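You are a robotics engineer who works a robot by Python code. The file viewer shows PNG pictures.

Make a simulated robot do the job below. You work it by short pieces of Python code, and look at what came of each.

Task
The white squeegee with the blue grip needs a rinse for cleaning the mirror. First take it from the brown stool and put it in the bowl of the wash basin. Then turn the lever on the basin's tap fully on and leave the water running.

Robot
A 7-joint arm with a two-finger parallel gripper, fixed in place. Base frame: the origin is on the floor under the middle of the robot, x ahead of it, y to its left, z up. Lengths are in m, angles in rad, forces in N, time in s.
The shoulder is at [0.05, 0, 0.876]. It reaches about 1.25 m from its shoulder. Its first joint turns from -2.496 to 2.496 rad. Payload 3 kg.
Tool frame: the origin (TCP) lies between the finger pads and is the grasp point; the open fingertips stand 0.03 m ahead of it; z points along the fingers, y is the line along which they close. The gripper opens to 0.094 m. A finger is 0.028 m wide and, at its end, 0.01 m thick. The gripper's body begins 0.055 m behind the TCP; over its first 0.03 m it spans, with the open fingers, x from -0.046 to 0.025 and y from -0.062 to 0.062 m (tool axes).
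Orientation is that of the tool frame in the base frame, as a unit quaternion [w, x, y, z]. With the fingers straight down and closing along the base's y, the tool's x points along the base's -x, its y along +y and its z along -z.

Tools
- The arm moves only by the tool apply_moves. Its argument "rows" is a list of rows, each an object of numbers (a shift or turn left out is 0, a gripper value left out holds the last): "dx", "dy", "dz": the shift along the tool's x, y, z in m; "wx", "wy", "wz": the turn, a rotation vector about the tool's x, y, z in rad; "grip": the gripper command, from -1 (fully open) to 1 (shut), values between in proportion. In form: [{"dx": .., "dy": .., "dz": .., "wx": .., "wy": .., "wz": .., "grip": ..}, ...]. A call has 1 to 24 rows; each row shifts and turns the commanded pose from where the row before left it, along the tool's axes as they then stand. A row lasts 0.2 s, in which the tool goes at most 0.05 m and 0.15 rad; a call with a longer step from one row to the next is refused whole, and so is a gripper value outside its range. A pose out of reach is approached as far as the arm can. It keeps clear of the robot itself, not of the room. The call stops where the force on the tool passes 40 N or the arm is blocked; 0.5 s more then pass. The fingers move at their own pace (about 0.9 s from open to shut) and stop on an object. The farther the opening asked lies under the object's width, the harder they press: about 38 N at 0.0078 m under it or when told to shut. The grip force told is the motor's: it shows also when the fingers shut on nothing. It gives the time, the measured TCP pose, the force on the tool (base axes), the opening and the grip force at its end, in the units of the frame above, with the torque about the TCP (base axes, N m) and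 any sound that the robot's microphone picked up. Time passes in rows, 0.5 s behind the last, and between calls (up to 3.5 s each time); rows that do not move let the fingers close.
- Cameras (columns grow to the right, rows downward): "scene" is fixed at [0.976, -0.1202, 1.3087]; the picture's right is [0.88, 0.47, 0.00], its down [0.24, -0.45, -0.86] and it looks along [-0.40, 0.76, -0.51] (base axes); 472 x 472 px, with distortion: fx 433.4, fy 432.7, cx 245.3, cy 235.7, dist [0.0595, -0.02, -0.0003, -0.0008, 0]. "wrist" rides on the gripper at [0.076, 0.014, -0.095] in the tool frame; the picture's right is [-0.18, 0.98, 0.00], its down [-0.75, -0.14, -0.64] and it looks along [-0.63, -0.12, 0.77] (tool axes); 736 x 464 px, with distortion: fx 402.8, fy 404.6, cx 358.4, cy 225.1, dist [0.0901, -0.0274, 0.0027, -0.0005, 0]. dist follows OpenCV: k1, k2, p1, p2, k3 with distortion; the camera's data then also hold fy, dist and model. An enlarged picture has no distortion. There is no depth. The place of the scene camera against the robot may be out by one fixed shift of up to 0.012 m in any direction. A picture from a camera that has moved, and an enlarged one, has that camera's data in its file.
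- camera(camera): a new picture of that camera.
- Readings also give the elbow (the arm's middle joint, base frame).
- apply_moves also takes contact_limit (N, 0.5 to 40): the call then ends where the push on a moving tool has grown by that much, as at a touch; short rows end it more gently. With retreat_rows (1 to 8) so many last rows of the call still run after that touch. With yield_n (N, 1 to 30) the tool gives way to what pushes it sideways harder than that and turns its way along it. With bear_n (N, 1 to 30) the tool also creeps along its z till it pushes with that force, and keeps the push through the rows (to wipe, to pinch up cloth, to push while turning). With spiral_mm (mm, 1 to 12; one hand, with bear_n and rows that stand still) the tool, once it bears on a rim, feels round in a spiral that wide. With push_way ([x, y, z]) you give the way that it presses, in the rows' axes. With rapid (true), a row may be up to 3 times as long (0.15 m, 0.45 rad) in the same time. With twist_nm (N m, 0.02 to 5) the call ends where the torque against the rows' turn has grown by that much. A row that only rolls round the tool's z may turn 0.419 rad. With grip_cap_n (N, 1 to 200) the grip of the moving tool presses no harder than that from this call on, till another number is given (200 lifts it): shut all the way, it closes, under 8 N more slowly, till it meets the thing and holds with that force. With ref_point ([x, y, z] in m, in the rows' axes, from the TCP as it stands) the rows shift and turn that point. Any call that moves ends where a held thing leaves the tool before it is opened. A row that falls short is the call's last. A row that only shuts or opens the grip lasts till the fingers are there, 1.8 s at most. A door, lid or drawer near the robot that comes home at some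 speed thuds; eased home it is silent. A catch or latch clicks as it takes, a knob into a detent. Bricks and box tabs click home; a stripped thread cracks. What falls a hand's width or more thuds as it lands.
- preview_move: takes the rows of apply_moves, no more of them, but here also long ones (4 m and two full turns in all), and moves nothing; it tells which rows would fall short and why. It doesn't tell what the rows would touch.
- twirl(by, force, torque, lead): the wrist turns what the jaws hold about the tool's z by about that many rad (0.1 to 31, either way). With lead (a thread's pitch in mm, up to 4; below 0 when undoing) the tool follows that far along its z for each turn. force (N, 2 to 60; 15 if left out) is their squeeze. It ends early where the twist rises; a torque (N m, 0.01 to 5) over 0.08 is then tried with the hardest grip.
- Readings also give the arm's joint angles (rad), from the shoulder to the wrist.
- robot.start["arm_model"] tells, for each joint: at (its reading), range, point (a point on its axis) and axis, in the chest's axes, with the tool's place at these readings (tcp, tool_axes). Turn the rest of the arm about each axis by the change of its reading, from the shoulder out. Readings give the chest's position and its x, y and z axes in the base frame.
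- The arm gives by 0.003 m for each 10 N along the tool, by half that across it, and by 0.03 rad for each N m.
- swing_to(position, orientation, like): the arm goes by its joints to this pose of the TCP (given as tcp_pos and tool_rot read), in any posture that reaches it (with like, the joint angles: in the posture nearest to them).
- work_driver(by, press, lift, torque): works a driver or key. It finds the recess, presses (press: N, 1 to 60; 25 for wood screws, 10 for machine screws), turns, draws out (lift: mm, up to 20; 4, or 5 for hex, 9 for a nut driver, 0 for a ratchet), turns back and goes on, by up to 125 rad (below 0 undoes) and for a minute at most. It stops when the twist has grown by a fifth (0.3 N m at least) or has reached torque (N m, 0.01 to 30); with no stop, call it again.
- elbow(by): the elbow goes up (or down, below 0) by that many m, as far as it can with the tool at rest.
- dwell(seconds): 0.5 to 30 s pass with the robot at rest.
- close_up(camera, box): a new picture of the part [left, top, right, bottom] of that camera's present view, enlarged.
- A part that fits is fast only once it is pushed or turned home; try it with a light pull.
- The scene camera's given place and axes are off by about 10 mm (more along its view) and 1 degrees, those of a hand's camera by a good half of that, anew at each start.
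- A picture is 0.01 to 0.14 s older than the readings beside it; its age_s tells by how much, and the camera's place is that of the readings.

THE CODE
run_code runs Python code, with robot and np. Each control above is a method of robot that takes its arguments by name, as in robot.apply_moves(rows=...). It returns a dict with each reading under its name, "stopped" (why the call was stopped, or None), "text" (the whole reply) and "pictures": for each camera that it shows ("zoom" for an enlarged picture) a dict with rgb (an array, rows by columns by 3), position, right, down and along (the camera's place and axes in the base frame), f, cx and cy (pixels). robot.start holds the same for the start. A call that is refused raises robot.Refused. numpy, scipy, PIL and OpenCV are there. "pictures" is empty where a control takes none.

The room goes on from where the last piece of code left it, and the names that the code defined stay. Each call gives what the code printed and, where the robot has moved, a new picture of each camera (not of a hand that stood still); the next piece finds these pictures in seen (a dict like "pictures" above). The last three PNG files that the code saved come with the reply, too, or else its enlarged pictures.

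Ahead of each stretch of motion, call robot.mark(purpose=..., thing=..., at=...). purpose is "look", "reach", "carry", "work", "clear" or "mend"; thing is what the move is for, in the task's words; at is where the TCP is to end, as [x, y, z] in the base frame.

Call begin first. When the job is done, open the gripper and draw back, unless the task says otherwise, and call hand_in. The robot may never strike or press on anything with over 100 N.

Request:
begin()

```text
The code runs in /workdir/runs/start0.
time: 0.0
tcp_pos: [0.6106, 0.4282, 1.1265]
tool_rot: [0.0, -0.001, 1.0, -0.001]
ft_force: [0.0, 0.3, 0.6]
torque: [0.0, -0.04, 0.03]
finger_gap: 0.0941
grip_force: 0.1
joint angles: [-0.62, 0.244, -0.021, 0.18, 0.031, 0.564, 0.651]
elbow: [0.3961, 0.2671, 1.4094]
chest position: [-0.0002, 0.001, 0.9607]
chest axes: [[1.0, 0.0004, -0.0001], [-0.0004, 1.0, -0.0001], [0.0001, 0.0001, 1.0]]
at 0 s; pictures: scene, wrist
```

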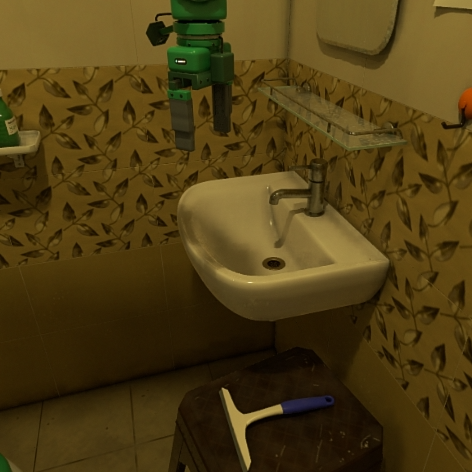

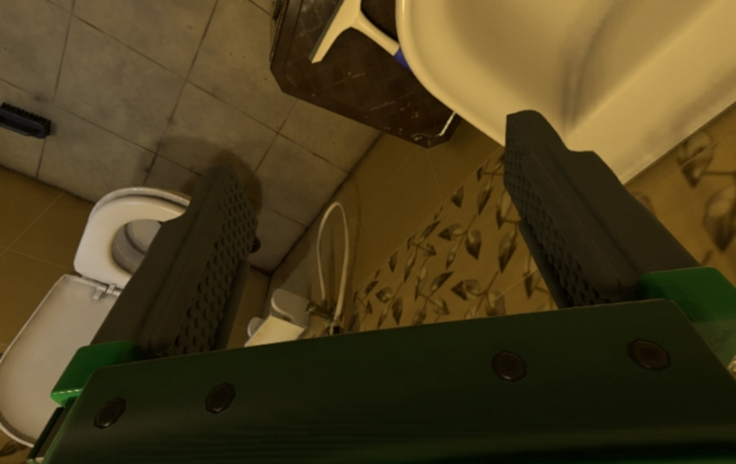

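```python
import json
s=robot.start
for k,v in s.items():
    if k not in('pictures',): print(k, v)
for c,p in s['pictures'].items():
    print(c,{k:(v if k!='rgb' else v.shape) for k,v in p.items()})
r1=robot.close_up(camera='scene',box=[190,350,350,472])
r2=robot.close_up(camera='scene',box=[250,140,350,240])
r3=robot.close_up(camera='scene',box=[165,130,405,340])
for r in (r1,r2,r3):
    print(r['text']); print({k:(v if k!='rgb' else v.shape) for k,v in r['pictures']['zoom'].items()})
```

```text
stopped None
text time: 0.0
tcp_pos: [0.6106, 0.4282, 1.1265]
tool_rot: [0.0, -0.001, 1.0, -0.001]
ft_force: [0.0, 0.3, 0.6]
torque: [0.0, -0.04, 0.03]
finger_gap: 0.0941
grip_force: 0.1
joint angles: [-0.62, 0.244, -0.021, 0.18, 0.031, 0.564, 0.651]
elbow: [0.3961, 0.2671, 1.4094]
chest position: [-0.0002, 0.001, 0.9607]
chest axes: [[1.0, 0.0004, -0.0001], [-0.0004, 1.0, -0.0001], [0.0001, 0.0001, 1.0]]
time 0.0
tcp_pos [0.6106, 0.4282, 1.1265]
tool_rot [0.0, -0.001, 1.0, -0.001]
ft_force [0.0, 0.3, 0.6]
torque [0.0, -0.04, 0.03]
finger_gap 0.0941
grip_force 0.1
joint angles [-0.62, 0.244, -0.021, 0.18, 0.031, 0.564, 0.651]
elbow [0.3961, 0.2671, 1.4094]
chest position [-0.0002, 0.001, 0.9607]
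chest axes [[1.0, 0.0004, -0.0001], [-0.0004, 1.0, -0.0001], [0.0001, 0.0001, 1.0]]
arm_model {'at': [-0.61907, 0.24382, -0.02112, 0.17925, 0.03159, 0.56409, 0.65066], 'range': [[-2.46091, 2.46091], [-0.41888, 0.64577], [-0.62832, 0.62832], [-0.29671, 0.64577], [-2.86234, 2.86234], [-0.68068, 0.68068], [-3.00197, 3.00197]], 'point': [[0.0499, -0.0001, -0.0848], [0.0972, 0.0336, 0.1519], [0.1852, 0.0985, 0.2737], [0.3974, 0.2657, 0.4466], [0.462, 0.3149, 0.4565], [0.6101, 0.4278, 0.3607], [0.6101, 0.4278, 0.3007]], 'axis': [[0.0001, 0.0001, -1.0], [-1.7408, 2.4433, 0.0001], [1.2121, 0.8636, -1.336], [-2.4112, 3.1891, -0.126], [0.7895, 0.6017, 0.1212], [-1.8184, 2.3861, -0.0004], [-0.0001, -0.0002, -1.0]], 'slides': [False, False, False, False, False, False, False], 'tcp': [0.6101, 0.4277, 0.1657], 'tool_axes': [[-1.0, -0.0005, 0.0001], [-0.0005, 1.0, -0.0002], [-0.0001, -0.0002, -1.0]]}
scene {'position': array([ 0.976 , -0.1202,  1.3087]), 'right': array([0.8836, 0.4682, 0.    ]), 'down': array([ 0.2387, -0.4506, -0.8602]), 'along': array([-0.4027,  0.7601, -0.5099]), 'f': 433.4, 'cx': 245.3, 'cy': 235.7, 'fy': 432.7, 'dist': array([ 0.0595, -0.02  , -0.0003, -0.0008,  0.    ]), 'model': 'radial', 'age_s': 0.102, 'rgb': (472, 472, 3)}
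wrist {'position': array([0.5339, 0.442 , 1.2198]), 'right': array([1.833e-01, 9.831e-01, 1.000e-04]), 'down': array([ 0.7536, -0.1406,  0.6422]), 'along': array([ 0.6313, -0.1176, -0.7666]), 'f': 402.8, 'cx': 358.4, 'cy': 225.1, 'fy': 404.6, 'dist': array([ 0.0901, -0.0274,  0.0027, -0.0005,  0.    ]), 'model': 'radial', 'age_s': 0.014, 'rgb': (464, 736, 3)}
2.97 times; it has an f, cx and cy of its own
{'position': array([ 0.976 , -0.1202,  1.3087]), 'right': array([0.8836, 0.4682, 0.    ]), 'down': array([ 0.2387, -0.4506, -0.8602]), 'along': array([-0.4027,  0.7601, -0.5099]), 'f': 1286.8, 'cx': 163.1, 'cy': -243.8, 'age_s': 0.102, 'rgb': (472, 472, 3)}
4.73 times; it has an f, cx and cy of its own
{'position': array([ 0.976 , -0.1202,  1.3087]), 'right': array([0.8836, 0.4682, 0.    ]), 'down': array([ 0.2387, -0.4506, -0.8602]), 'along': array([-0.4027,  0.7601, -0.5099]), 'f': 2048.7, 'cx': -22.0, 'cy': 451.5, 'age_s': 0.102, 'rgb': (472, 472, 3)}
1.98 times; it has an f, cx and cy of its own
{'position': array([ 0.976 , -0.1202,  1.3087]), 'right': array([0.8836, 0.4682, 0.    ]), 'down': array([ 0.2387, -0.4506, -0.8602]), 'along': array([-0.4027,  0.7601, -0.5099]), 'f': 856.9, 'cx': 158.2, 'cy': 237.3, 'age_s': 0.102, 'rgb': (472, 472, 3)}
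at 0 s; pictures: 002_zoom.png, 003_zoom.png, 004_zoom.png
```

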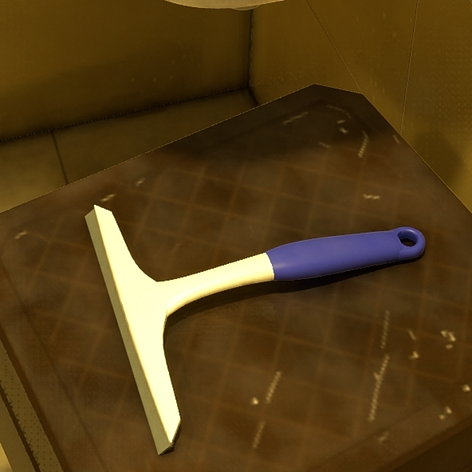

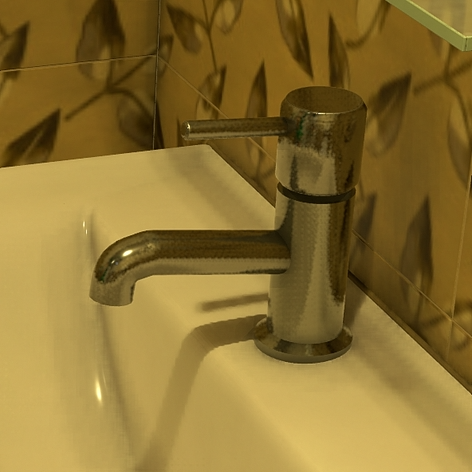

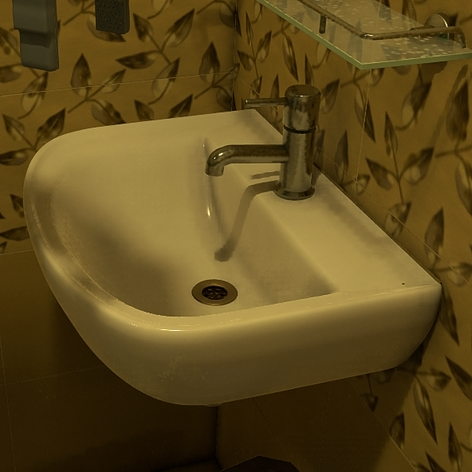

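```python
import cv2
from PIL import Image
from scipy.spatial.transform import Rotation as Rot
def ray(p,u,v):
    f=p['f']; fy=p.get('fy',f)
    if 'dist' in p and p['dist'] is not None:
        K=np.array([[f,0,p['cx']],[0,fy,p['cy']],[0,0,1.]])
        x,y=cv2.undistortPoints(np.array([[[u,v]]],float),K,np.array(p['dist'],float))[0,0]
    else:
        x,y=(u-p['cx'])/f,(v-p['cy'])/fy
    d=np.array(p['along'])+x*np.array(p['right'])+y*np.array(p['down'])
    return np.array(p['position'],float),d/np.linalg.norm(d)
def proj(p,X):
    d=np.array(X,float)-np.array(p['position'])
    c=np.array([d@p['right'],d@p['down'],d@p['along']])
    f=p['f']; fy=p.get('fy',f)
    K=np.array([[f,0,p['cx']],[0,fy,p['cy']],[0,0,1.]])
    dist=np.array(p['dist'],float) if 'dist' in p else np.zeros(5)
    return cv2.projectPoints(c.reshape(1,3),np.zeros(3),np.zeros(3),K,dist)[0].ravel()
def tri(*rays):
    A=np.zeros((3,3));b=np.zeros(3)
    for o,d in rays:
        M=np.eye(3)-np.outer(d,d);A+=M;b+=M@o
    X=np.linalg.solve(A,b)
    return X,[float(np.linalg.norm(np.cross(X-o,d))) for o,d in rays]
def onz(r,z):
    o,d=r; return o+d*(z-o[2])/d[2]
np.set_printoptions(precision=4,suppress=True)
Z_sq=r1['pictures']['zoom'];Z_tap=r2['pictures']['zoom'];Z_bas=r3['pictures']['zoom']
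S0=robot.start['pictures']['scene'];W0=robot.start['pictures']['wrist']
w1=robot.close_up(camera='wrist',box=[260,0,500,152])['pictures']['zoom']
w2=robot.close_up(camera='wrist',box=[380,0,736,224])['pictures']['zoom']
print(w1['f'],w1['cx'],w1['cy'],w1['rgb'].shape)
```

```text
1247.4 302.4 682.1 (461, 736, 3)
at 0 s; pictures: 005_zoom.png, 006_zoom.png
```

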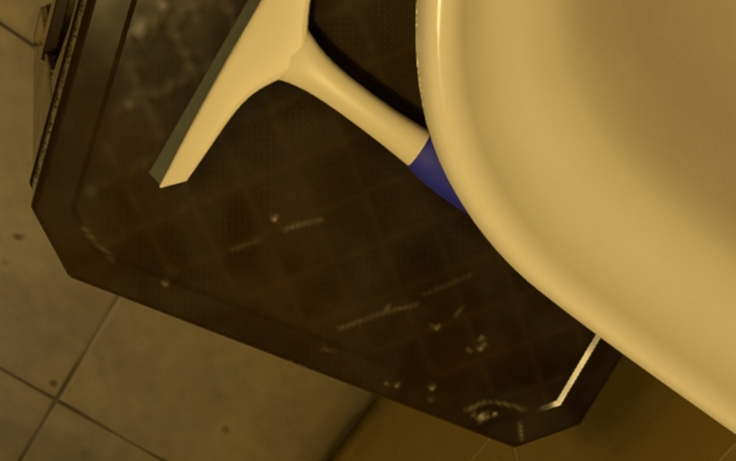

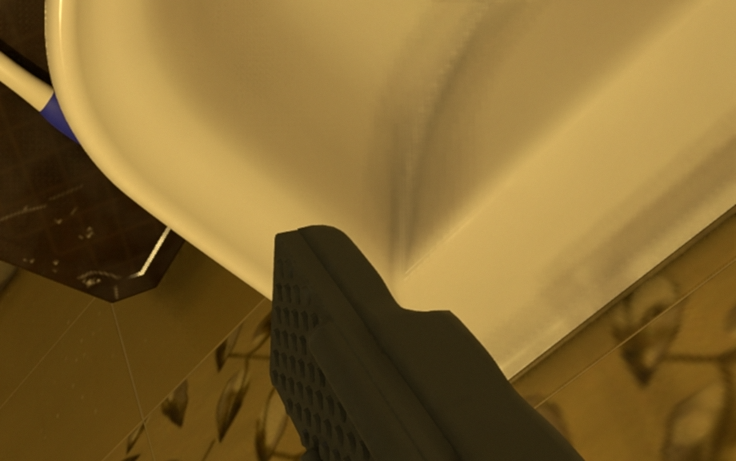

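```python
pairs={'blade tip':((162,453),(161,187)),'blade tip back':((180,425),(186,181)),'junction':((271,265),(420,150)),'dot':((255,401),(274,217)),'scr':((277,373),(322,219)),'mark':((413,355),(436,327)),'mark2':((449,337),(480,344)),'neck':((166,313),(280,80))}
for k,(a,b) in pairs.items():
    print(k,tri(ray(Z_sq,*a),ray(w1,*b)))
print('bowl corner',tri(ray(Z_bas,337,292),ray(w2,404,277)))
```

```text
blade tip (array([0.7509, 0.3151, 0.4928]), [0.0057996439277830615, 0.00579964392778308])
blade tip back (array([0.7515, 0.3327, 0.4974]), [0.0025446609709574883, 0.0025446609709573057])
junction (array([0.7564, 0.4652, 0.509 ]), [0.0011762121173531643, 0.0011762121173533578])
dot (array([0.7849, 0.3772, 0.4864]), [0.0016255664209500788, 0.001625566420950087])
scr (array([0.7904, 0.404 , 0.4863]), [0.0025660731504936955, 0.0025660731504937085])
mark (array([0.8691, 0.4618, 0.4857]), [0.0025172532710197038, 0.002517253271019745])
mark2 (array([0.8867, 0.4881, 0.4841]), [0.0018788652444962095, 0.0018788652444964905])
neck (array([0.7072, 0.396 , 0.5068]), [0.00215954261038308, 0.002159542610383184])
bowl corner (array([0.7928, 0.635 , 0.7967]), [0.0025697829335394815, 0.0025697829335394264])
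at 0 s; pictures: none, as the robot has not moved
```

```python
for k,uv,z in [('blade far',(86,214),.495),('blade far2',(98,206),.497),('blade near',(162,453),.495),('neck',(164,297),.507),('junction',(271,265),.505),('mid',(335,254),.503),('hole',(407,238),.503),('end',(425,241),.50)]:
    print(k,onz(ray(Z_sq,*uv),z))
print('stool')
for uv in [(316,84),(360,93),(0,213)]: print(uv,onz(ray(Z_sq,*uv),.486))
for uv in [(187,393),(178,410),(383,425),(383,445)]: print(uv,onz(ray(S0,*uv),.486))
for uv in [(33,207),(69,275),(517,446),(579,422)]: print('w',uv,onz(ray(w1,*uv),.486))
print('basin rim scene')
for uv in [(441,287),(337,297),(250,312),(180,323),(130,315),(80,285),(45,245),(25,200),(30,165),(55,140),(100,127),(170,118),(254,109),(297,192),(214,291)]: print(uv,onz(ray(Z_bas,*uv),.80))
print('basin rim wrist')
for uv in [(47,0),(48,60),(70,130),(110,185),(180,235),(270,297),(510,378),(736,203),(404,277),(700,0)]: print(uv,onz(ray(w2,*uv),.80))
```

```text
blade far [0.6063 0.45   0.495 ]
blade far2 [0.6115 0.4595 0.497 ]
blade near [0.7473 0.3099 0.495 ]
neck [0.6984 0.4052 0.507 ]
junction [0.7545 0.4671 0.505 ]
mid [0.7921 0.4997 0.503 ]
hole [0.8348 0.5385 0.503 ]
end [0.8471 0.5446 0.5   ]
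stool
(316, 84) [0.7087 0.6708 0.486 ]
(360, 93) [0.7465 0.6787 0.486 ]
(0, 213) [0.5421 0.4255 0.486 ]
(187, 393) [0.5402 0.4168 0.486 ]
(178, 410) [0.5485 0.3703 0.486 ]
(383, 425) [0.9547 0.5452 0.486 ]
(383, 445) [0.9647 0.4991 0.486 ]
w (33, 207) [0.755  0.2415 0.486 ]
w (69, 275) [0.7978 0.2498 0.486 ]
w (517, 446) [0.9637 0.5066 0.486 ]
w (579, 422) [0.9534 0.5477 0.486 ]
basin rim scene
(441, 287) [0.8876 0.6872 0.8   ]
(337, 297) [0.7959 0.6175 0.8   ]
(250, 312) [0.7262 0.5503 0.8   ]
(180, 323) [0.6718 0.5003 0.8   ]
(130, 315) [0.6211 0.4888 0.8   ]
(80, 285) [0.5473 0.5112 0.8   ]
(45, 245) [0.4676 0.562  0.8   ]
(25, 200) [0.3833 0.641  0.8   ]
(30, 165) [0.3304 0.7267 0.8   ]
(55, 140) [0.3143 0.8113 0.8   ]
(100, 127) [0.3472 0.8818 0.8   ]
(170, 118) [0.4235 0.9611 0.8   ]
(254, 109) [0.5226 1.0543 0.8   ]
(297, 192) [0.6779 0.8215 0.8   ]
(214, 291) [0.6781 0.5676 0.8   ]
basin rim wrist
(47, 0) [0.6232 0.4612 0.8   ]
(48, 60) [0.6479 0.4586 0.8   ]
(70, 130) [0.6814 0.4652 0.8   ]
(110, 185) [0.7124 0.4821 0.8   ]
(180, 235) [0.7461 0.5163 0.8   ]
(270, 297) [0.7923 0.5644 0.8   ]
(510, 378) [0.8739 0.707  0.8   ]
(736, 203) [0.7807 0.7973 0.8   ]
(404, 277) [0.7932 0.6357 0.8   ]
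(700, 0) [0.6762 0.7454 0.8   ]
at 0 s; pictures: none, as the robot has not moved
```

```python
def onplane(r,P,n):
    o,d=r; n=np.array(n,float); return o+d*((np.array(P)-o)@n)/(d@n)
eu=np.array([-1,1,0])/2**.5; ev=np.array([-1,-1,0])/2**.5
for zb in (.795,.80,.805):
    B=onz(ray(Z_tap,303,340),zb); print('base',B)
B=onz(ray(Z_tap,303,340),.80)
for k,uv in [('captop',(323,99)),('gap',(316,185)),('levroot',(285,126)),('levtip',(185,130)),('spout',(112,298)),('spoutroot',(285,251)),('spoutbend',(140,252))]:
    X=onplane(ray(Z_tap,*uv),B,eu); print(k,X,(X-B)@ev)
X=onplane(ray(Z_bas,214,291),B,eu); print('drain',X,(X-B)@ev)
# shelf: back edge on wall
Wp=np.array([.7805,.7975,.8])
for uv in [(405,141),(395,130),(285,80)]:
    X=onplane(ray(S0,*uv),Wp,ev); print('shelf back',X,(X-B)@eu)
zs=onplane(ray(S0,405,141),Wp,ev)[2]
for uv in [(347,149),(256,84)]:
    X=onz(ray(S0,*uv),zs); print('shelf front',X,(X-B)@eu,(X-B)@ev)
a=robot.close_up(camera='scene',box=[120,0,280,160])
b=robot.close_up(camera='scene',box=[240,30,420,210])
c=robot.close_up(camera='scene',box=[262,145,342,225])
```

```text
base [0.6704 0.8326 0.795 ]
base [0.6733 0.8233 0.8   ]
base [0.6763 0.814  0.805 ]
captop [0.6726 0.8225 0.9364] 0.001083650268018464
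gap [0.6729 0.8229 0.8898] 0.0006352792523230431
levroot [0.6586 0.8086 0.9243] 0.02086054940668812
levtip [0.6202 0.7702 0.9286] 0.075124574821619
spout [0.5952 0.7452 0.8412] 0.1104857570926958
spoutroot [0.6627 0.8127 0.8545] 0.015048898175617862
spoutbend [0.6053 0.7553 0.8651] 0.0961888908387663
drain [0.5994 0.7493 0.6656] 0.10460757018873236
shelf back [0.8699 0.7081 1.0482] -0.2203881041933584
shelf back [0.8451 0.7329 1.0586] -0.18533803007703165
shelf back [0.4467 1.1313 1.0453] 0.37798651513150194
shelf front [0.7883 0.618  1.0482] -0.22640882174587582 0.06387863300622479
shelf front [0.4018 1.0288 1.0482] 0.33733251918891616 0.04675218596316954
at 0 s; pictures: 007_zoom.png, 008_zoom.png, 009_zoom.png
```

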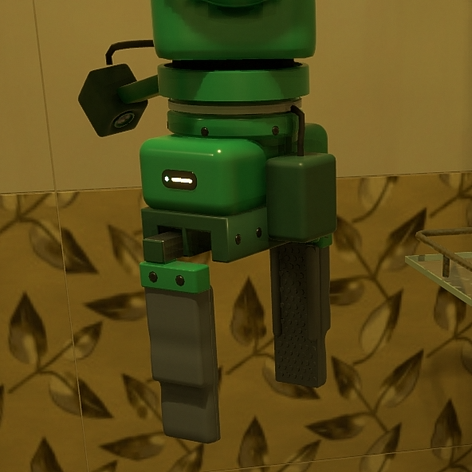

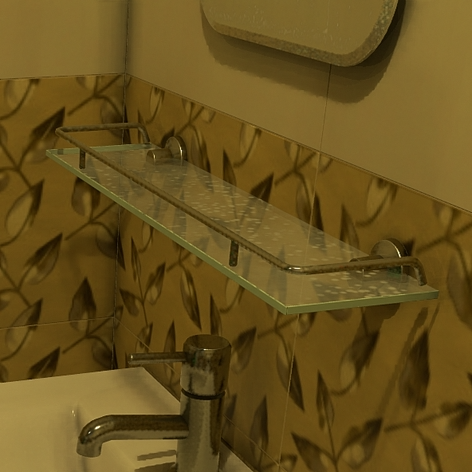

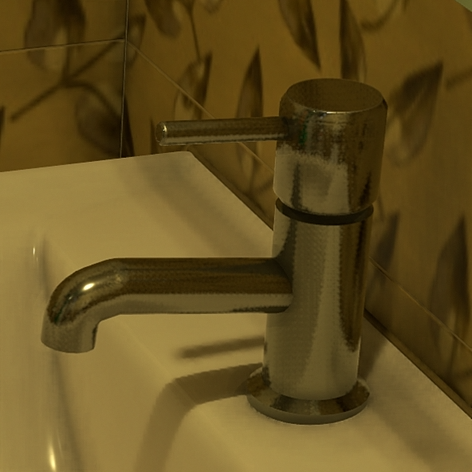

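```python
def q2R(q): return Rot.from_quat([q[1],q[2],q[3],q[0]]).as_matrix()
def R2q(R):
    q=Rot.from_matrix(R).as_quat(); return [q[3],q[0],q[1],q[2]]
def ori(yaw,tilt=0,roll=0):
    # yaw: heading (deg) the fingers lean toward; tilt from straight down; roll about heading axis
    a=np.radians(yaw);t=np.radians(tilt)
    h=np.array([np.cos(a),np.sin(a),0]);y=np.array([-np.sin(a),np.cos(a),0])
    z=np.array([0,0,-1.])*np.cos(t)+h*np.sin(t)
    R=np.column_stack([np.cross(y,z),y,z])
    return Rot.from_rotvec(h*np.radians(roll)).as_matrix()@R
def row(p0,R0,p1,R1,grip=None):
    d=R0.T@(np.array(p1)-np.array(p0)); w=Rot.from_matrix(R0.T@R1).as_rotvec()
    r=dict(dx=float(d[0]),dy=float(d[1]),dz=float(d[2]),wx=float(w[0]),wy=float(w[1]),wz=float(w[2]))
    if grip is not None: r['grip']=float(grip)
    return r
cur_p=np.array(robot.start['tcp_pos']);cur_R=q2R(robot.start['tool_rot'])
def preview(poses):
    p,R=cur_p,cur_R;rows=[]
    for p1,R1 in poses:
        rows.append(row(p,R,p1,R1));p,R=np.array(p1),R1
    return robot.preview_move(rows=rows)
for t in (0,15,30,45):
    r=preview([([.66,.33,.92],ori(30,t/2)),([.72,.40,.62],ori(42,t)),([.775,.485,.51],ori(42,t))])
    print(t,r['text'])
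print({k:v for k,v in r.items() if k!='text'})
```

```text
0 would fall short: row 3 (row 3: joint 2 at its end (1 is at the shoulder); short by 0.046 m and 0.0 rad; no clear posture reaches the last pose from here; it does with the tool turned by [0.175, -0.192, 0.0] rad about the base axes)
15 every row is in reach
30 every row is in reach
45 every row is in reach
{'stopped': None, 'every row is in reach': '', 'pictures': {}}
at 0 s; pictures: scene, wrist
```

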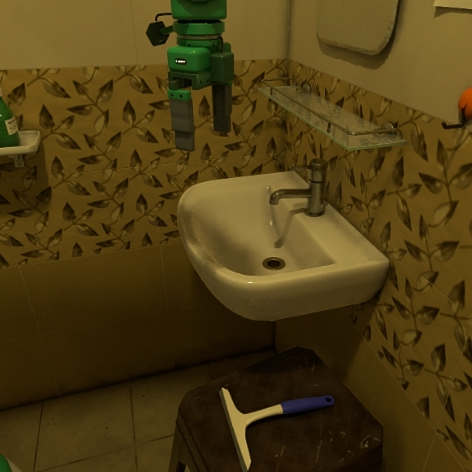

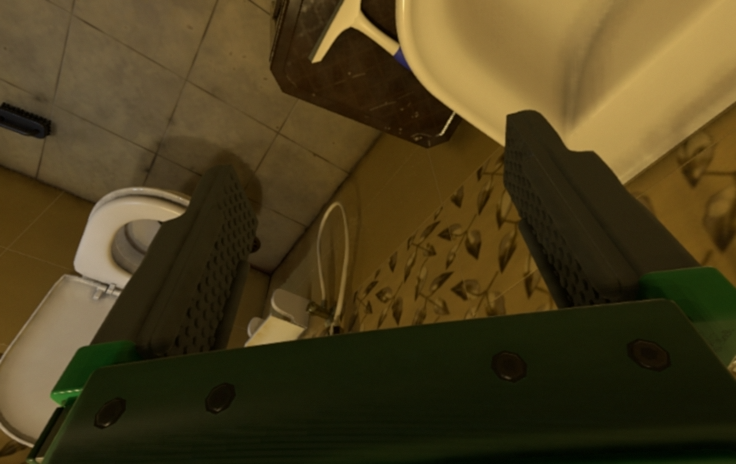

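```python
from scipy.interpolate import CubicSpline
from scipy.spatial.transform import RotationSpline
def plan(wps,vmax=.042,wmax=.12,grip=None,ramp=2.5):
    P=np.array([cur_p]+[np.array(w[0],float) for w in wps]);Rs=Rot.from_matrix([cur_R]+[w[1] for w in wps])
    seg=[max(np.linalg.norm(P[i+1]-P[i])/vmax,(Rs[i].inv()*Rs[i+1]).magnitude()/wmax,1e-3) for i in range(len(P)-1)]
    t=np.r_[0,np.cumsum(seg)]
    tt=np.linspace(0,t[-1],600)
    if len(P)>2:
        cs=CubicSpline(t,P,bc_type='natural');PP=cs(tt)
        rv=(Rs*Rs[0].inv()).as_rotvec();RR=Rot.from_rotvec(CubicSpline(t,rv,bc_type='natural')(tt))*Rs[0]
    else:
        a=tt/t[-1];PP=P[0]+np.outer(a,P[1]-P[0]);RR=Rot.from_rotvec(np.outer(a,(Rs[1]*Rs[0].inv()).as_rotvec()))*Rs[0]
    c=np.maximum(np.linalg.norm(np.diff(PP,axis=0),axis=1)/vmax,(RR[:-1].inv()*RR[1:]).magnitude()/wmax)
    c=np.r_[0,np.cumsum(c)]
    n=1
    while True:
        k=np.arange(n);w=np.minimum(1,np.minimum(k+1,n-k)/ramp)
        if w.sum()>=c[-1]: break
        n+=1
    cc=np.cumsum(w)/w.sum()*c[-1]
    idx=np.interp(cc,c,np.arange(len(c)))
    poses=[]
    for x in idx:
        i=min(int(x),len(c)-2);f=x-i
        poses.append((PP[i]*(1-f)+PP[i+1]*f,(RR[i]*Rot.from_rotvec((RR[i].inv()*RR[i+1]).as_rotvec()*f)).as_matrix()))
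    rows=[];p,R=cur_p,cur_R
    for j,(p1,R1) in enumerate(poses):
        g=grip(j/(max(n-1,1))) if callable(grip) else grip
        rows.append(row(p,R,p1,R1,g));p,R=p1,R1
    return rows,poses
def upd(r):
    global cur_p,cur_R,last
    last=r;cur_p=np.array(r['tcp_pos']);cur_R=q2R(r['tool_rot']);return r
def run(rows,**kw):
    r=upd(robot.apply_moves(rows=rows,**kw));print(r['text']);return r
def gcmd(gap): return 1-2*gap/.094
Rg=ori(42,25)
G=np.array([.772,.483,.521])
pre=G-Rg[:,2]*.11
print(pre)
rows,poses=plan([([.655,.345,.92],ori(18,10)),([.685,.375,.74],ori(35,21)),(pre,Rg)],grip=gcmd(.07))
print(len(rows))
for p,R in poses: print(p,'s,t',(p[0]+p[1])/2**.5,(p[0]-p[1])/2**.5)
print(robot.preview_move(rows=rows)['text'])
```

```text
[0.7375 0.4519 0.6207]
16
[0.614  0.4206 1.1131] s,t 0.7315849079147347 0.1367026562386428
[0.6207 0.4057 1.0861] s,t 0.7257799284463701 0.1520053438966648
[0.629  0.3879 1.052 ] s,t 0.7190252843108631 0.17044714657015816
[0.6369 0.3718 1.0169] s,t 0.7132806048514684 0.18748971234733058
[0.6445 0.3583 0.9806] s,t 0.7090915123050611 0.2023349044728844
[0.6513 0.3486 0.9431] s,t 0.707054535154082 0.21406002561850457
[0.6572 0.3437 0.9045] s,t 0.7077325876839894 0.22173803923006438
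[0.6624 0.3438 0.8654] s,t 0.7114671863895812 0.22532716365256905
[0.6677 0.3484 0.8267] s,t 0.7184612083136281 0.22575907097439604
[0.6738 0.3571 0.7888] s,t 0.728995949414296 0.22391013474543384
[0.6817 0.3697 0.7523] s,t 0.7434649211319792 0.22057463942881841
[0.6921 0.3859 0.7179] s,t 0.7622679850998003 0.2165068264416861
[0.7049 0.4049 0.6859] s,t 0.7847624273360793 0.21211337226797325
[0.7192 0.4258 0.6556] s,t 0.809634273508838 0.20753139475507448
[0.7313 0.4431 0.6323] s,t 0.8304575338282619 0.20379705266705514
[0.7375 0.4519 0.6207] s,t 0.840994711798018 0.20192086536897996
every row is in reach
at 0 s; pictures: scene, wrist
```

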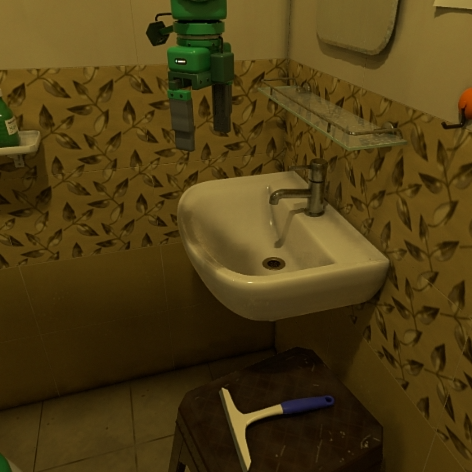

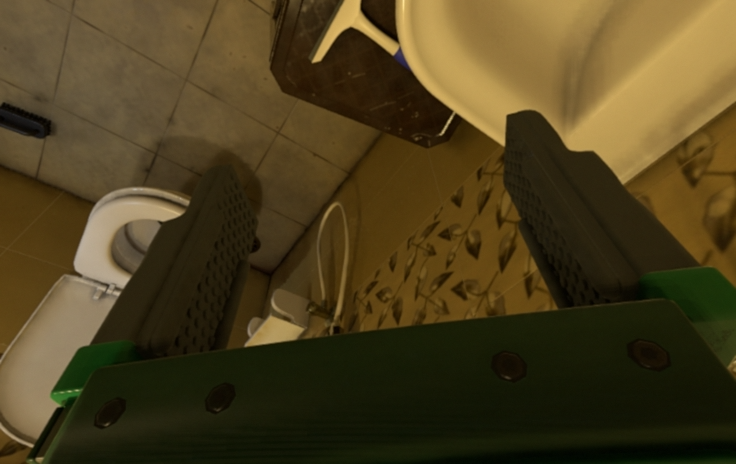

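```python
def st(s,t,z): return np.array([(s+t)/2**.5,(s-t)/2**.5,z])
def ts(p): return np.array([(p[0]+p[1])/2**.5,(p[0]-p[1])/2**.5,p[2]])
Rg=ori(42,30)
pre=st(.825,.213,.605)
rows,poses=plan([(st(.705,.205,.92),ori(17,12)),(st(.745,.223,.73),ori(35,25)),(pre,Rg)],grip=gcmd(.07))
print(len(rows),[tuple(np.round(ts(p),3)) for p,R in poses])
robot.mark(purpose='reach',thing='white squeegee with the blue grip',at=[float(x) for x in pre])
r=run(rows)
```

```text
16 [(np.float64(0.731), np.float64(0.135), np.float64(1.112)), (np.float64(0.725), np.float64(0.148), np.float64(1.084)), (np.float64(0.718), np.float64(0.163), np.float64(1.048)), (np.float64(0.712), np.float64(0.177), np.float64(1.012)), (np.float64(0.707), np.float64(0.19), np.float64(0.975)), (np.float64(0.705), np.float64(0.201), np.float64(0.937)), (np.float64(0.706), np.float64(0.21), np.float64(0.898)), (np.float64(0.709), np.float64(0.216), np.float64(0.86)), (np.float64(0.715), np.float64(0.22), np.float64(0.821)), (np.float64(0.725), np.float64(0.223), np.float64(0.783)), (np.float64(0.738), np.float64(0.223), np.float64(0.745)), (np.float64(0.755), np.float64(0.222), np.float64(0.71)), (np.float64(0.775), np.float64(0.22), np.float64(0.676)), (np.float64(0.797), np.float64(0.217), np.float64(0.643)), (np.float64(0.816), np.float64(0.214), np.float64(0.618)), (np.float64(0.825), np.float64(0.213), np.float64(0.605))]
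time: 4.3
tcp_pos: [0.732, 0.4336, 0.6038]
tool_rot: [0.242, -0.344, 0.903, 0.094]
ft_force: [0.3, 0.2, 0.6]
torque: [-0.01, 0.0, 0.03]
finger_gap: 0.0701
grip_force: 0.0
joint angles: [-1.162, 0.475, 0.485, 0.234, 0.525, 0.101, -1.026]
elbow: [0.4846, 0.2892, 1.0182]
joints allow a turn about the tool's z of: [4.712, -1.92]
chest position: [-0.0002, 0.001, 0.9607]
chest axes: [[1.0, 0.0004, -0.0001], [-0.0004, 1.0, -0.0001], [0.0001, 0.0001, 1.0]]
at 4 s; pictures: scene, wrist
```

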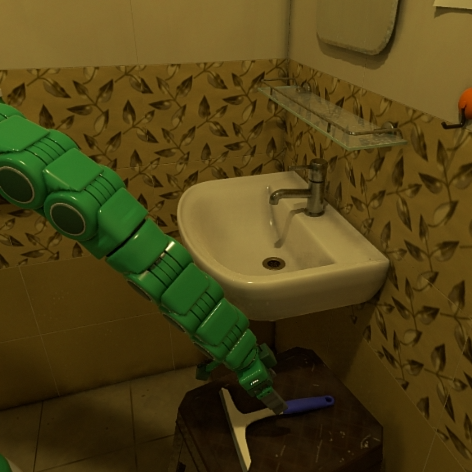

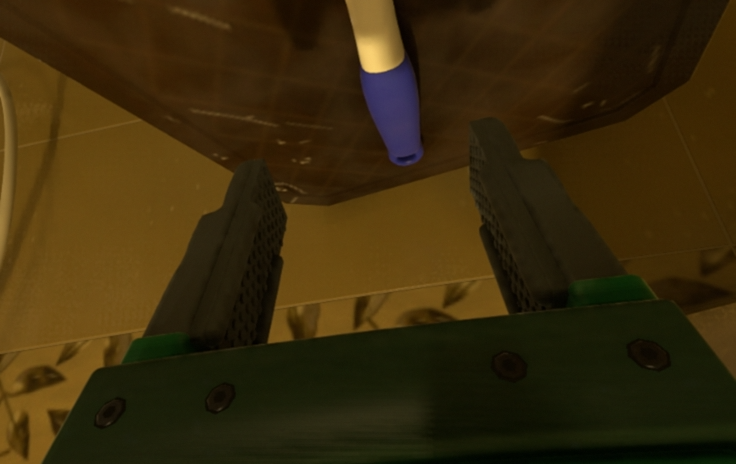

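```python
W1=seen['wrist'];S1=seen['scene']
w3=robot.close_up(camera='wrist',box=[260,0,530,180])['pictures']['zoom']
w4=robot.close_up(camera='wrist',box=[130,0,400,220])['pictures']['zoom']
s3=robot.close_up(camera='scene',box=[190,330,340,472])['pictures']['zoom']
print(W1['position'],W1['along'],ts(cur_p))
```

```text
[0.6371 0.3683 0.6467] [ 0.7727  0.5298 -0.3497] [0.8242 0.211  0.6038]
at 4 s; pictures: 019_zoom.png, 020_zoom.png, 021_zoom.png
```

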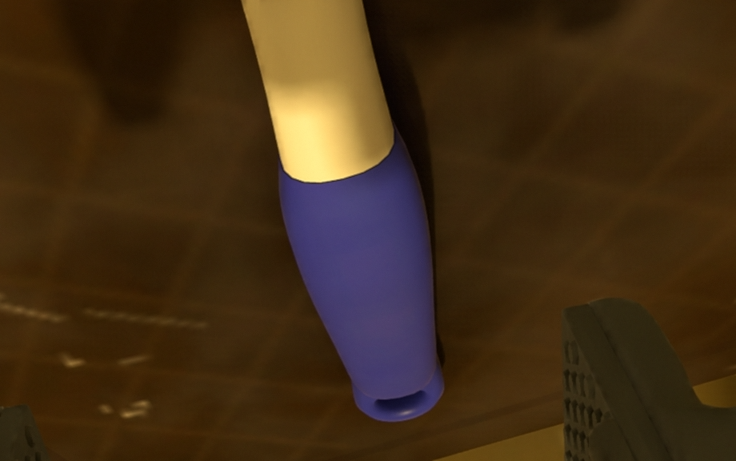

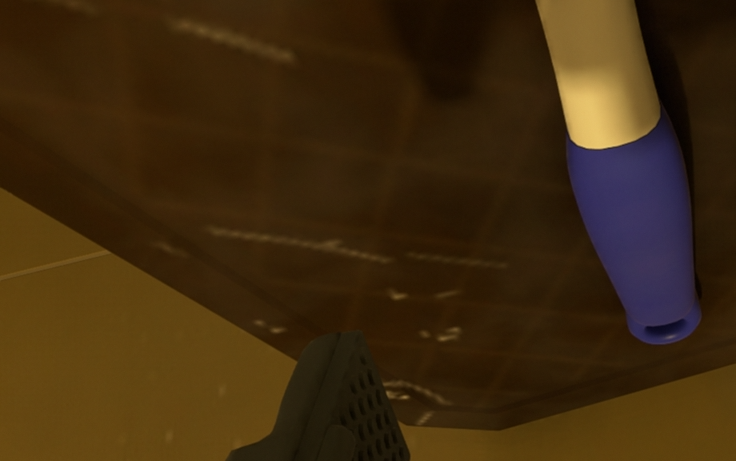

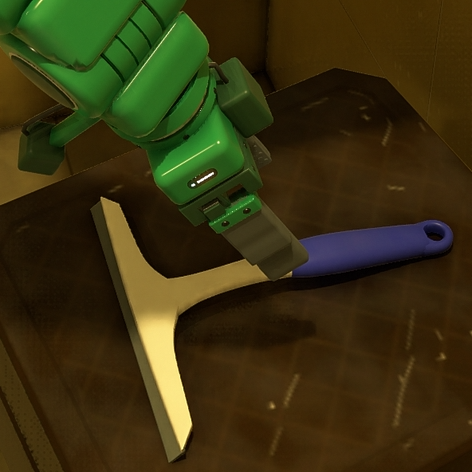

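```python
T={'junction top':[(Z_sq,270,260),(w1,421,151),(w3,339,178)],
'junction right side':[(w1,410,165),(w3,281,164)],
'mark':[(Z_sq,413,355),(w1,436,327),(w4,398,296)],
'mark2':[(Z_sq,449,337),(w1,480,344),(w4,448,333)],
'scr end':[(Z_sq,277,373),(w1,322,219),(w4,293,59)],
'scr2 start':[(Z_sq,372,418),(w1,338,328),(w4,208,231)],
'hole':[(Z_sq,407,238),(w3,399,405)]}
for k,v in T.items():
    X,e=tri(*[ray(*a) for a in v]);print(k,X,ts(X),np.round(e,4))
    if len(v)==3:
        X,e=tri(*[ray(*a) for a in v[1:]]);print('   wrist only',X,ts(X),np.round(e,4))
for z in (.50,.505):
  for k,a,b in [('neck',(243,0),(363,0)),('junc',(281,164),(395,126)),('wide',(290,240),(428,215)),('narrow',(352,375),(437,355))]:
    A=onz(ray(w3,*a),z);Bq=onz(ray(w3,*b),z);print(z,k,(A+Bq)/2,ts((A+Bq)/2),np.linalg.norm(A-Bq))
# fingertip check
for sy in(-1,1):
    X=cur_p+cur_R@np.array([0,sy*.035,.03]);print('tip',proj(W1,X),proj(s3,X))
```

```text
junction top [0.7544 0.4673 0.514 ] [0.8639 0.203  0.514 ] [0.0025 0.0022 0.0037]
   wrist only [0.7533 0.4676 0.5171] [0.8633 0.202  0.5171] [0.0026 0.0026]
junction right side [0.7617 0.4613 0.5098] [0.8648 0.2124 0.5098] [0.0028 0.0028]
mark [0.8685 0.4641 0.486 ] [0.9423 0.286  0.486 ] [0.0039 0.0025 0.004 ]
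   wrist only [0.8689 0.4656 0.4876] [0.9436 0.2852 0.4876] [0.0027 0.0027]
mark2 [0.8859 0.4903 0.4847] [0.9731 0.2797 0.4847] [0.0035 0.0022 0.0042]
   wrist only [0.885  0.4913 0.4873] [0.9732 0.2784 0.4873] [0.0028 0.0028]
scr end [0.79   0.4066 0.4846] [0.8461 0.2711 0.4846] [0.0036 0.0032 0.0039]
   wrist only [0.7917 0.4081 0.4843] [0.8484 0.2712 0.4843] [0.003 0.003]
scr2 start [0.8591 0.4042 0.4859] [0.8933 0.3216 0.4859] [0.0022 0.0016 0.0023]
   wrist only [0.8602 0.4051 0.4858] [0.8947 0.3218 0.4858] [0.0016 0.0016]
hole [0.8327 0.5473 0.4982] [0.9758 0.2018 0.4982] [0.0039 0.0039]
0.5 neck [0.7349 0.4526 0.5   ] [0.8397 0.1996 0.5   ] 0.01964683373904561
0.5 junc [0.7587 0.4764 0.5   ] [0.8734 0.1996 0.5   ] 0.02283414991369574
0.5 wide [0.7762 0.4946 0.5   ] [0.8986 0.1991 0.5   ] 0.02962593872904393
0.5 narrow [0.8165 0.5364 0.5   ] [0.9567 0.1981 0.5   ] 0.02280614416715674
0.505 neck [0.7316 0.4498 0.505 ] [0.8353 0.1993 0.505 ] 0.01897720750390436
0.505 junc [0.7546 0.4727 0.505 ] [0.8678 0.1993 0.505 ] 0.022055889862104133
0.505 wide [0.7715 0.4903 0.505 ] [0.8922 0.1988 0.505 ] 0.02861619303275752
0.505 narrow [0.8104 0.5306 0.505 ] [0.9483 0.1978 0.505 ] 0.0220288386399871
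tip [266.3763 186.8349] [279.3576 251.1248]
tip [457.467  155.8673] [247.8734 165.8393]
at 4 s; pictures: none, as the robot has not moved
```

```python
Rg=ori(45,30)
G=st(.879,.203,.5215)
robot.mark(purpose='reach',thing='white squeegee with the blue grip',at=[float(x) for x in G])
rows,poses=plan([(G,Rg)],vmax=.03,grip=gcmd(.07))
print(len(rows))
r=run(rows)
```

```text
5
time: 5.6
tcp_pos: [0.7676, 0.478, 0.5219]
tool_rot: [0.237, -0.371, 0.893, 0.096]
ft_force: [-0.2, 0.8, 0.0]
torque: [0.04, -0.04, -0.05]
finger_gap: 0.0701
grip_force: 0.1
joint angles: [-1.028, 0.585, 0.321, 0.141, 0.698, 0.152, -0.939]
elbow: [0.4982, 0.3288, 0.9182]
joints allow a turn about the tool's z of: [3.84, -2.094]
chest position: [-0.0002, 0.001, 0.9607]
chest axes: [[1.0, 0.0004, -0.0001], [-0.0004, 1.0, -0.0001], [0.0001, 0.0001, 1.0]]
at 6 s; pictures: scene, wrist
```

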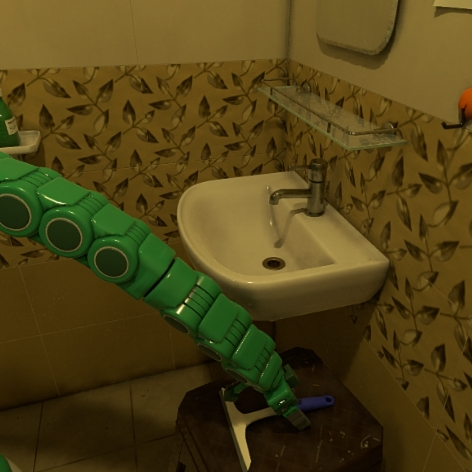

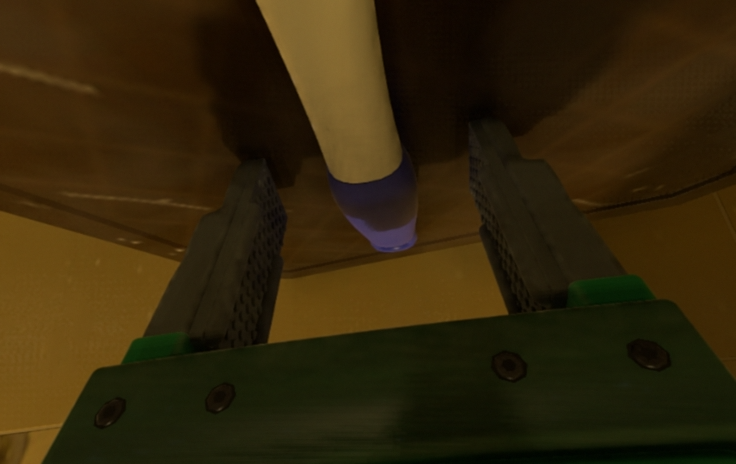

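```python
W2=seen['wrist']
w5=robot.close_up(camera='wrist',box=[230,80,530,280])['pictures']['zoom']
s5=robot.close_up(camera='scene',box=[260,370,340,450])['pictures']['zoom']
for k,v in {'scr end':[(w4,293,59),(W2,95,91)],'junc top':[(w3,339,178),(W2,366,182)],'junc R':[(w3,281,164),(W2,329,172)],'junc L':[(w3,395,126),(W2,403,149)]}.items():
    X,e=tri(*[ray(*a) for a in v]);print(k,ts(X),cur_R.T@(X-cur_p),np.round(e,4))
print(ts(cur_p))
```

```text
scr end [0.8449 0.2656 0.4895] [ 0.0473 -0.0607  0.0107] [0.0005 0.0005]
junc top [0.8575 0.1987 0.5214] [ 0.0205  0.0061 -0.0111] [0.0005 0.0005]
junc R [0.8547 0.2077 0.5183] [ 0.0244 -0.0028 -0.0097] [0.0007 0.0007]
junc L [0.8555 0.1882 0.515 ] [ 0.0253  0.0167 -0.0065] [0.0003 0.0003]
[0.8808 0.2048 0.5219]
at 6 s; pictures: 024_zoom.png, 025_zoom.png
```

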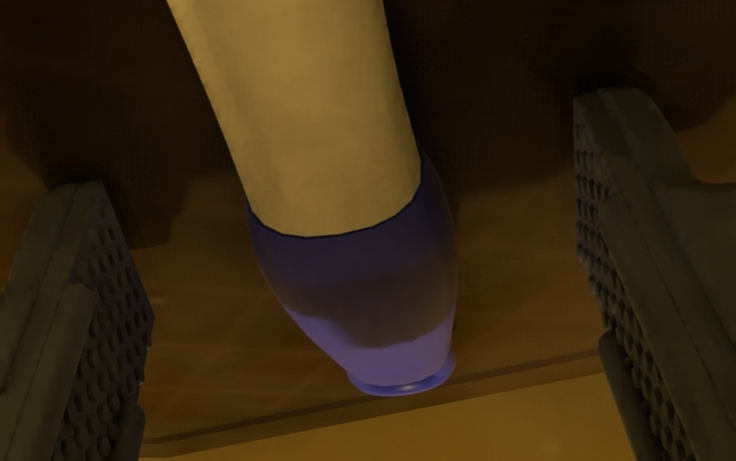

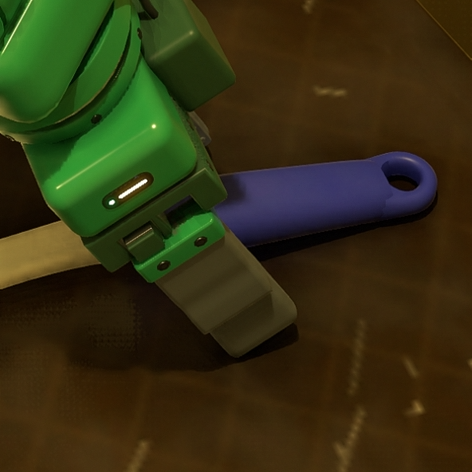

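```python
r=run([{'grip':1}])
```

```text
time: 6.4
tcp_pos: [0.7678, 0.4776, 0.5219]
tool_rot: [0.239, -0.371, 0.892, 0.098]
ft_force: [0.5, 0.2, 0.9]
mean force: [-0.56, 0.26, 1.01]
torque: [0.06, -0.06, 0.02]
finger_gap: 0.0263
grip_force: 38.2
joint angles: [-1.026, 0.585, 0.321, 0.143, 0.716, 0.15, -0.96]
elbow: [0.4996, 0.3301, 0.9176]
joints allow a turn about the tool's z of: [3.84, -2.094]
chest position: [-0.0002, 0.001, 0.9607]
chest axes: [[1.0, 0.0004, -0.0001], [-0.0004, 1.0, -0.0001], [0.0001, 0.0001, 1.0]]
at 6 s; pictures: scene, wrist
```

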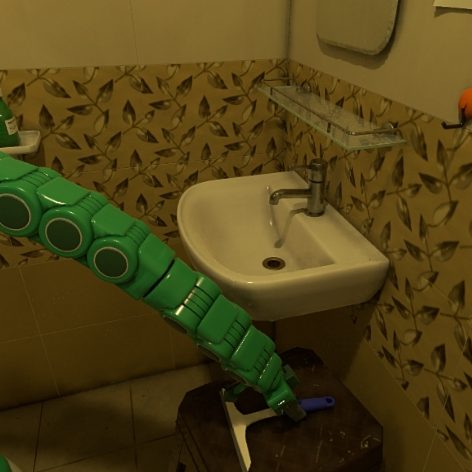

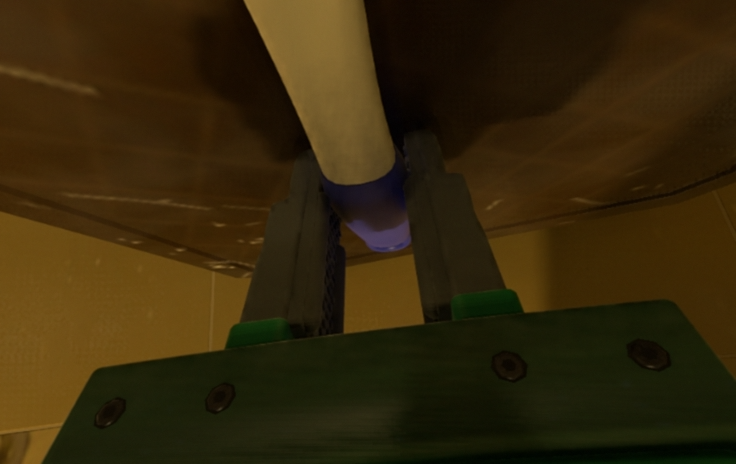

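```python
Gp,GR=cur_p.copy(),cur_R.copy()
sq_w={'bladeL':st(.747,.108,.492),'bladeR':st(.748,.309,.492),'bladeC':st(.742,.208,.488),'end':st(.987,.204,.49),'neck':st(.78,.206,.50),'grip':st(.888,.204,.495)}
sq={k:GR.T@(v-Gp) for k,v in sq_w.items()}
zb=robot.close_up(camera='scene',box=[175,165,355,315])['pictures']['zoom']
def stretch(img,lo=2,hi=99.5,box=None):
    g=cv2.GaussianBlur(img.astype(np.float32).mean(2),(0,0),1.0)
    sub=g if box is None else g[box[1]:box[3],box[0]:box[2]]
    a,b=np.percentile(sub,[lo,hi]);return np.clip((g-a)/(b-a)*255,0,255).astype(np.uint8)
im=stretch(zb['rgb'],box=[60,100,330,300])
Image.fromarray(cv2.resize(im,None,fx=2,fy=2,interpolation=cv2.INTER_CUBIC)).save('bowl.png')
Image.fromarray(stretch(w2['rgb'],lo=1,box=[100,0,700,220])).save('bowlw.png')
```

```text
at 6 s; pictures: bowl.png, bowlw.png
```

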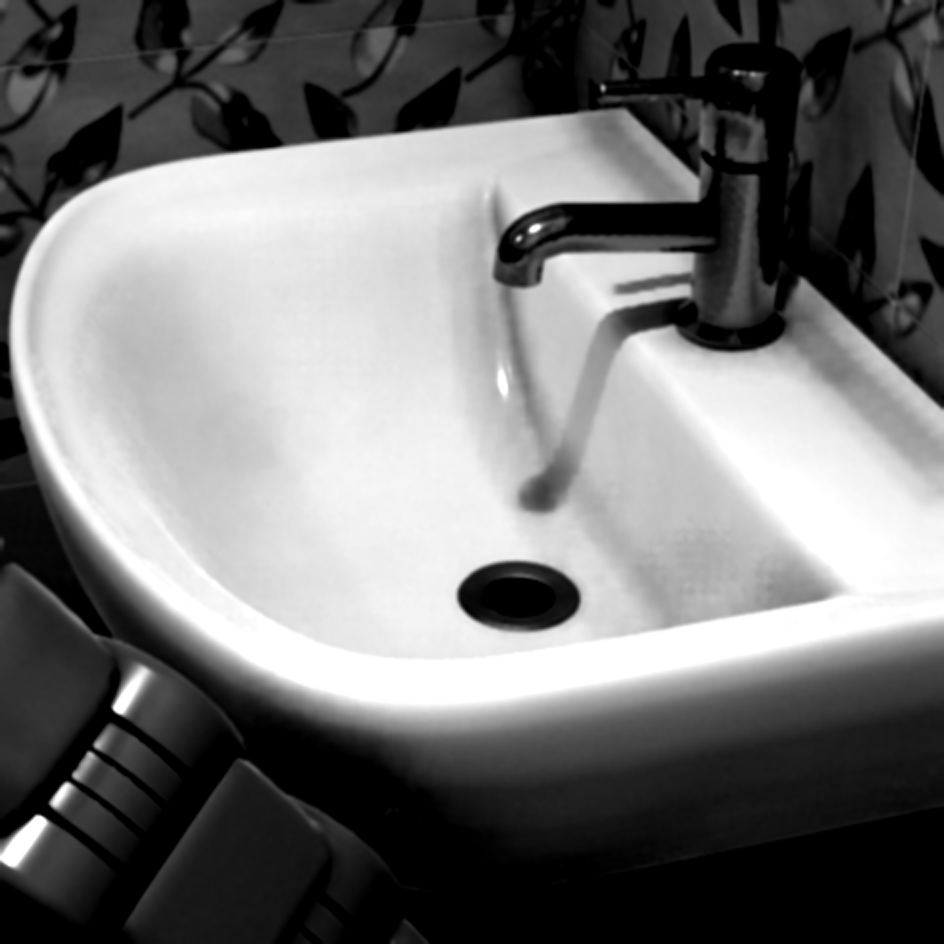

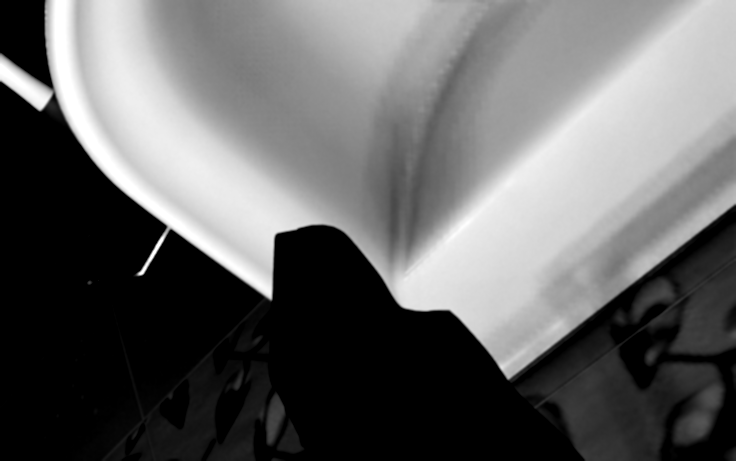

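```python
zbp=lambda u,v:ray(zb,(u+.5)/2-.5,(v+.5)/2-.5)
sc=[(492,185),(497,250),(505,330),(520,390),(545,455),(580,520),(620,575),(665,622)]
wc=[(404,277),(405,200),(415,130),(440,65),(480,5)]
print('back edge',[ts(onz(zbp(*p),.8)) for p in [(497,182),(640,340),(842,590)]])
print('inner rim',[ts(onz(zbp(*p),.8)) for p in [(842,592),(600,636),(420,660),(300,632),(200,555),(100,440),(50,330),(80,240),(200,195),(400,180)]])
for k in (0.1,.2,.3,.4):
    n=st(1,0,-k);P=st(1.008,0,.8)
    print(k,'scene',[tuple(np.round(ts(onplane(zbp(*p),P,n))[1:]+[.106,0],3).tolist()) for p in sc])
    print('   wrist',[tuple(np.round(ts(onplane(ray(w2,*p),P,n))[1:]+[.106,0],3).tolist()) for p in wc])
print('drain',ts(onplane(zbp(519,596),st(0,-.106,0),eu)))
D=onplane(zbp(519,596),st(0,-.106,0),eu);print('dia',np.linalg.norm(onz(zbp(458,596),D[2])-onz(zbp(580,596),D[2])))
```

```text
back edge [array([ 1.0083, -0.2988,  0.8   ]), array([ 1.0108, -0.1054,  0.8   ]), array([1.0045, 0.1141, 0.8   ])]
inner rim [array([1.0039, 0.1154, 0.8   ]), array([0.9009, 0.1151, 0.8   ]), array([0.8298, 0.1097, 0.8   ]), array([0.7913, 0.0787, 0.8   ]), array([0.767 , 0.0147, 0.8   ]), array([ 0.7464, -0.0882,  0.8   ]), array([ 0.7439, -0.1981,  0.8   ]), array([ 0.7767, -0.2931,  0.8   ]), array([ 0.8493, -0.3297,  0.8   ]), array([ 0.9585, -0.3169,  0.8   ])]
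0.1 scene [(-0.199, 0.796), (-0.18, 0.766), (-0.154, 0.73), (-0.123, 0.709), (-0.079, 0.693), (-0.026, 0.685), (0.027, 0.685), (0.08, 0.692)]
   wrist [(0.217, 0.803), (0.191, 0.757), (0.163, 0.717), (0.131, 0.69), (0.096, 0.677)]
0.2 scene [(-0.198, 0.796), (-0.172, 0.769), (-0.139, 0.738), (-0.105, 0.72), (-0.059, 0.706), (-0.006, 0.699), (0.046, 0.699), (0.096, 0.705)]
   wrist [(0.217, 0.802), (0.191, 0.762), (0.163, 0.728), (0.132, 0.704), (0.099, 0.693)]
0.3 scene [(-0.197, 0.797), (-0.167, 0.772), (-0.128, 0.744), (-0.091, 0.728), (-0.043, 0.716), (0.01, 0.71), (0.061, 0.71), (0.11, 0.715)]
   wrist [(0.217, 0.802), (0.191, 0.766), (0.163, 0.735), (0.132, 0.715), (0.1, 0.706)]
0.4 scene [(-0.196, 0.797), (-0.162, 0.775), (-0.119, 0.749), (-0.079, 0.735), (-0.031, 0.724), (0.023, 0.719), (0.073, 0.719), (0.12, 0.723)]
   wrist [(0.217, 0.802), (0.191, 0.769), (0.163, 0.742), (0.133, 0.724), (0.102, 0.716)]
drain [ 0.9545 -0.106   0.6635]
dia 0.06111980631940705
at 6 s; pictures: none, as the robot has not moved
```

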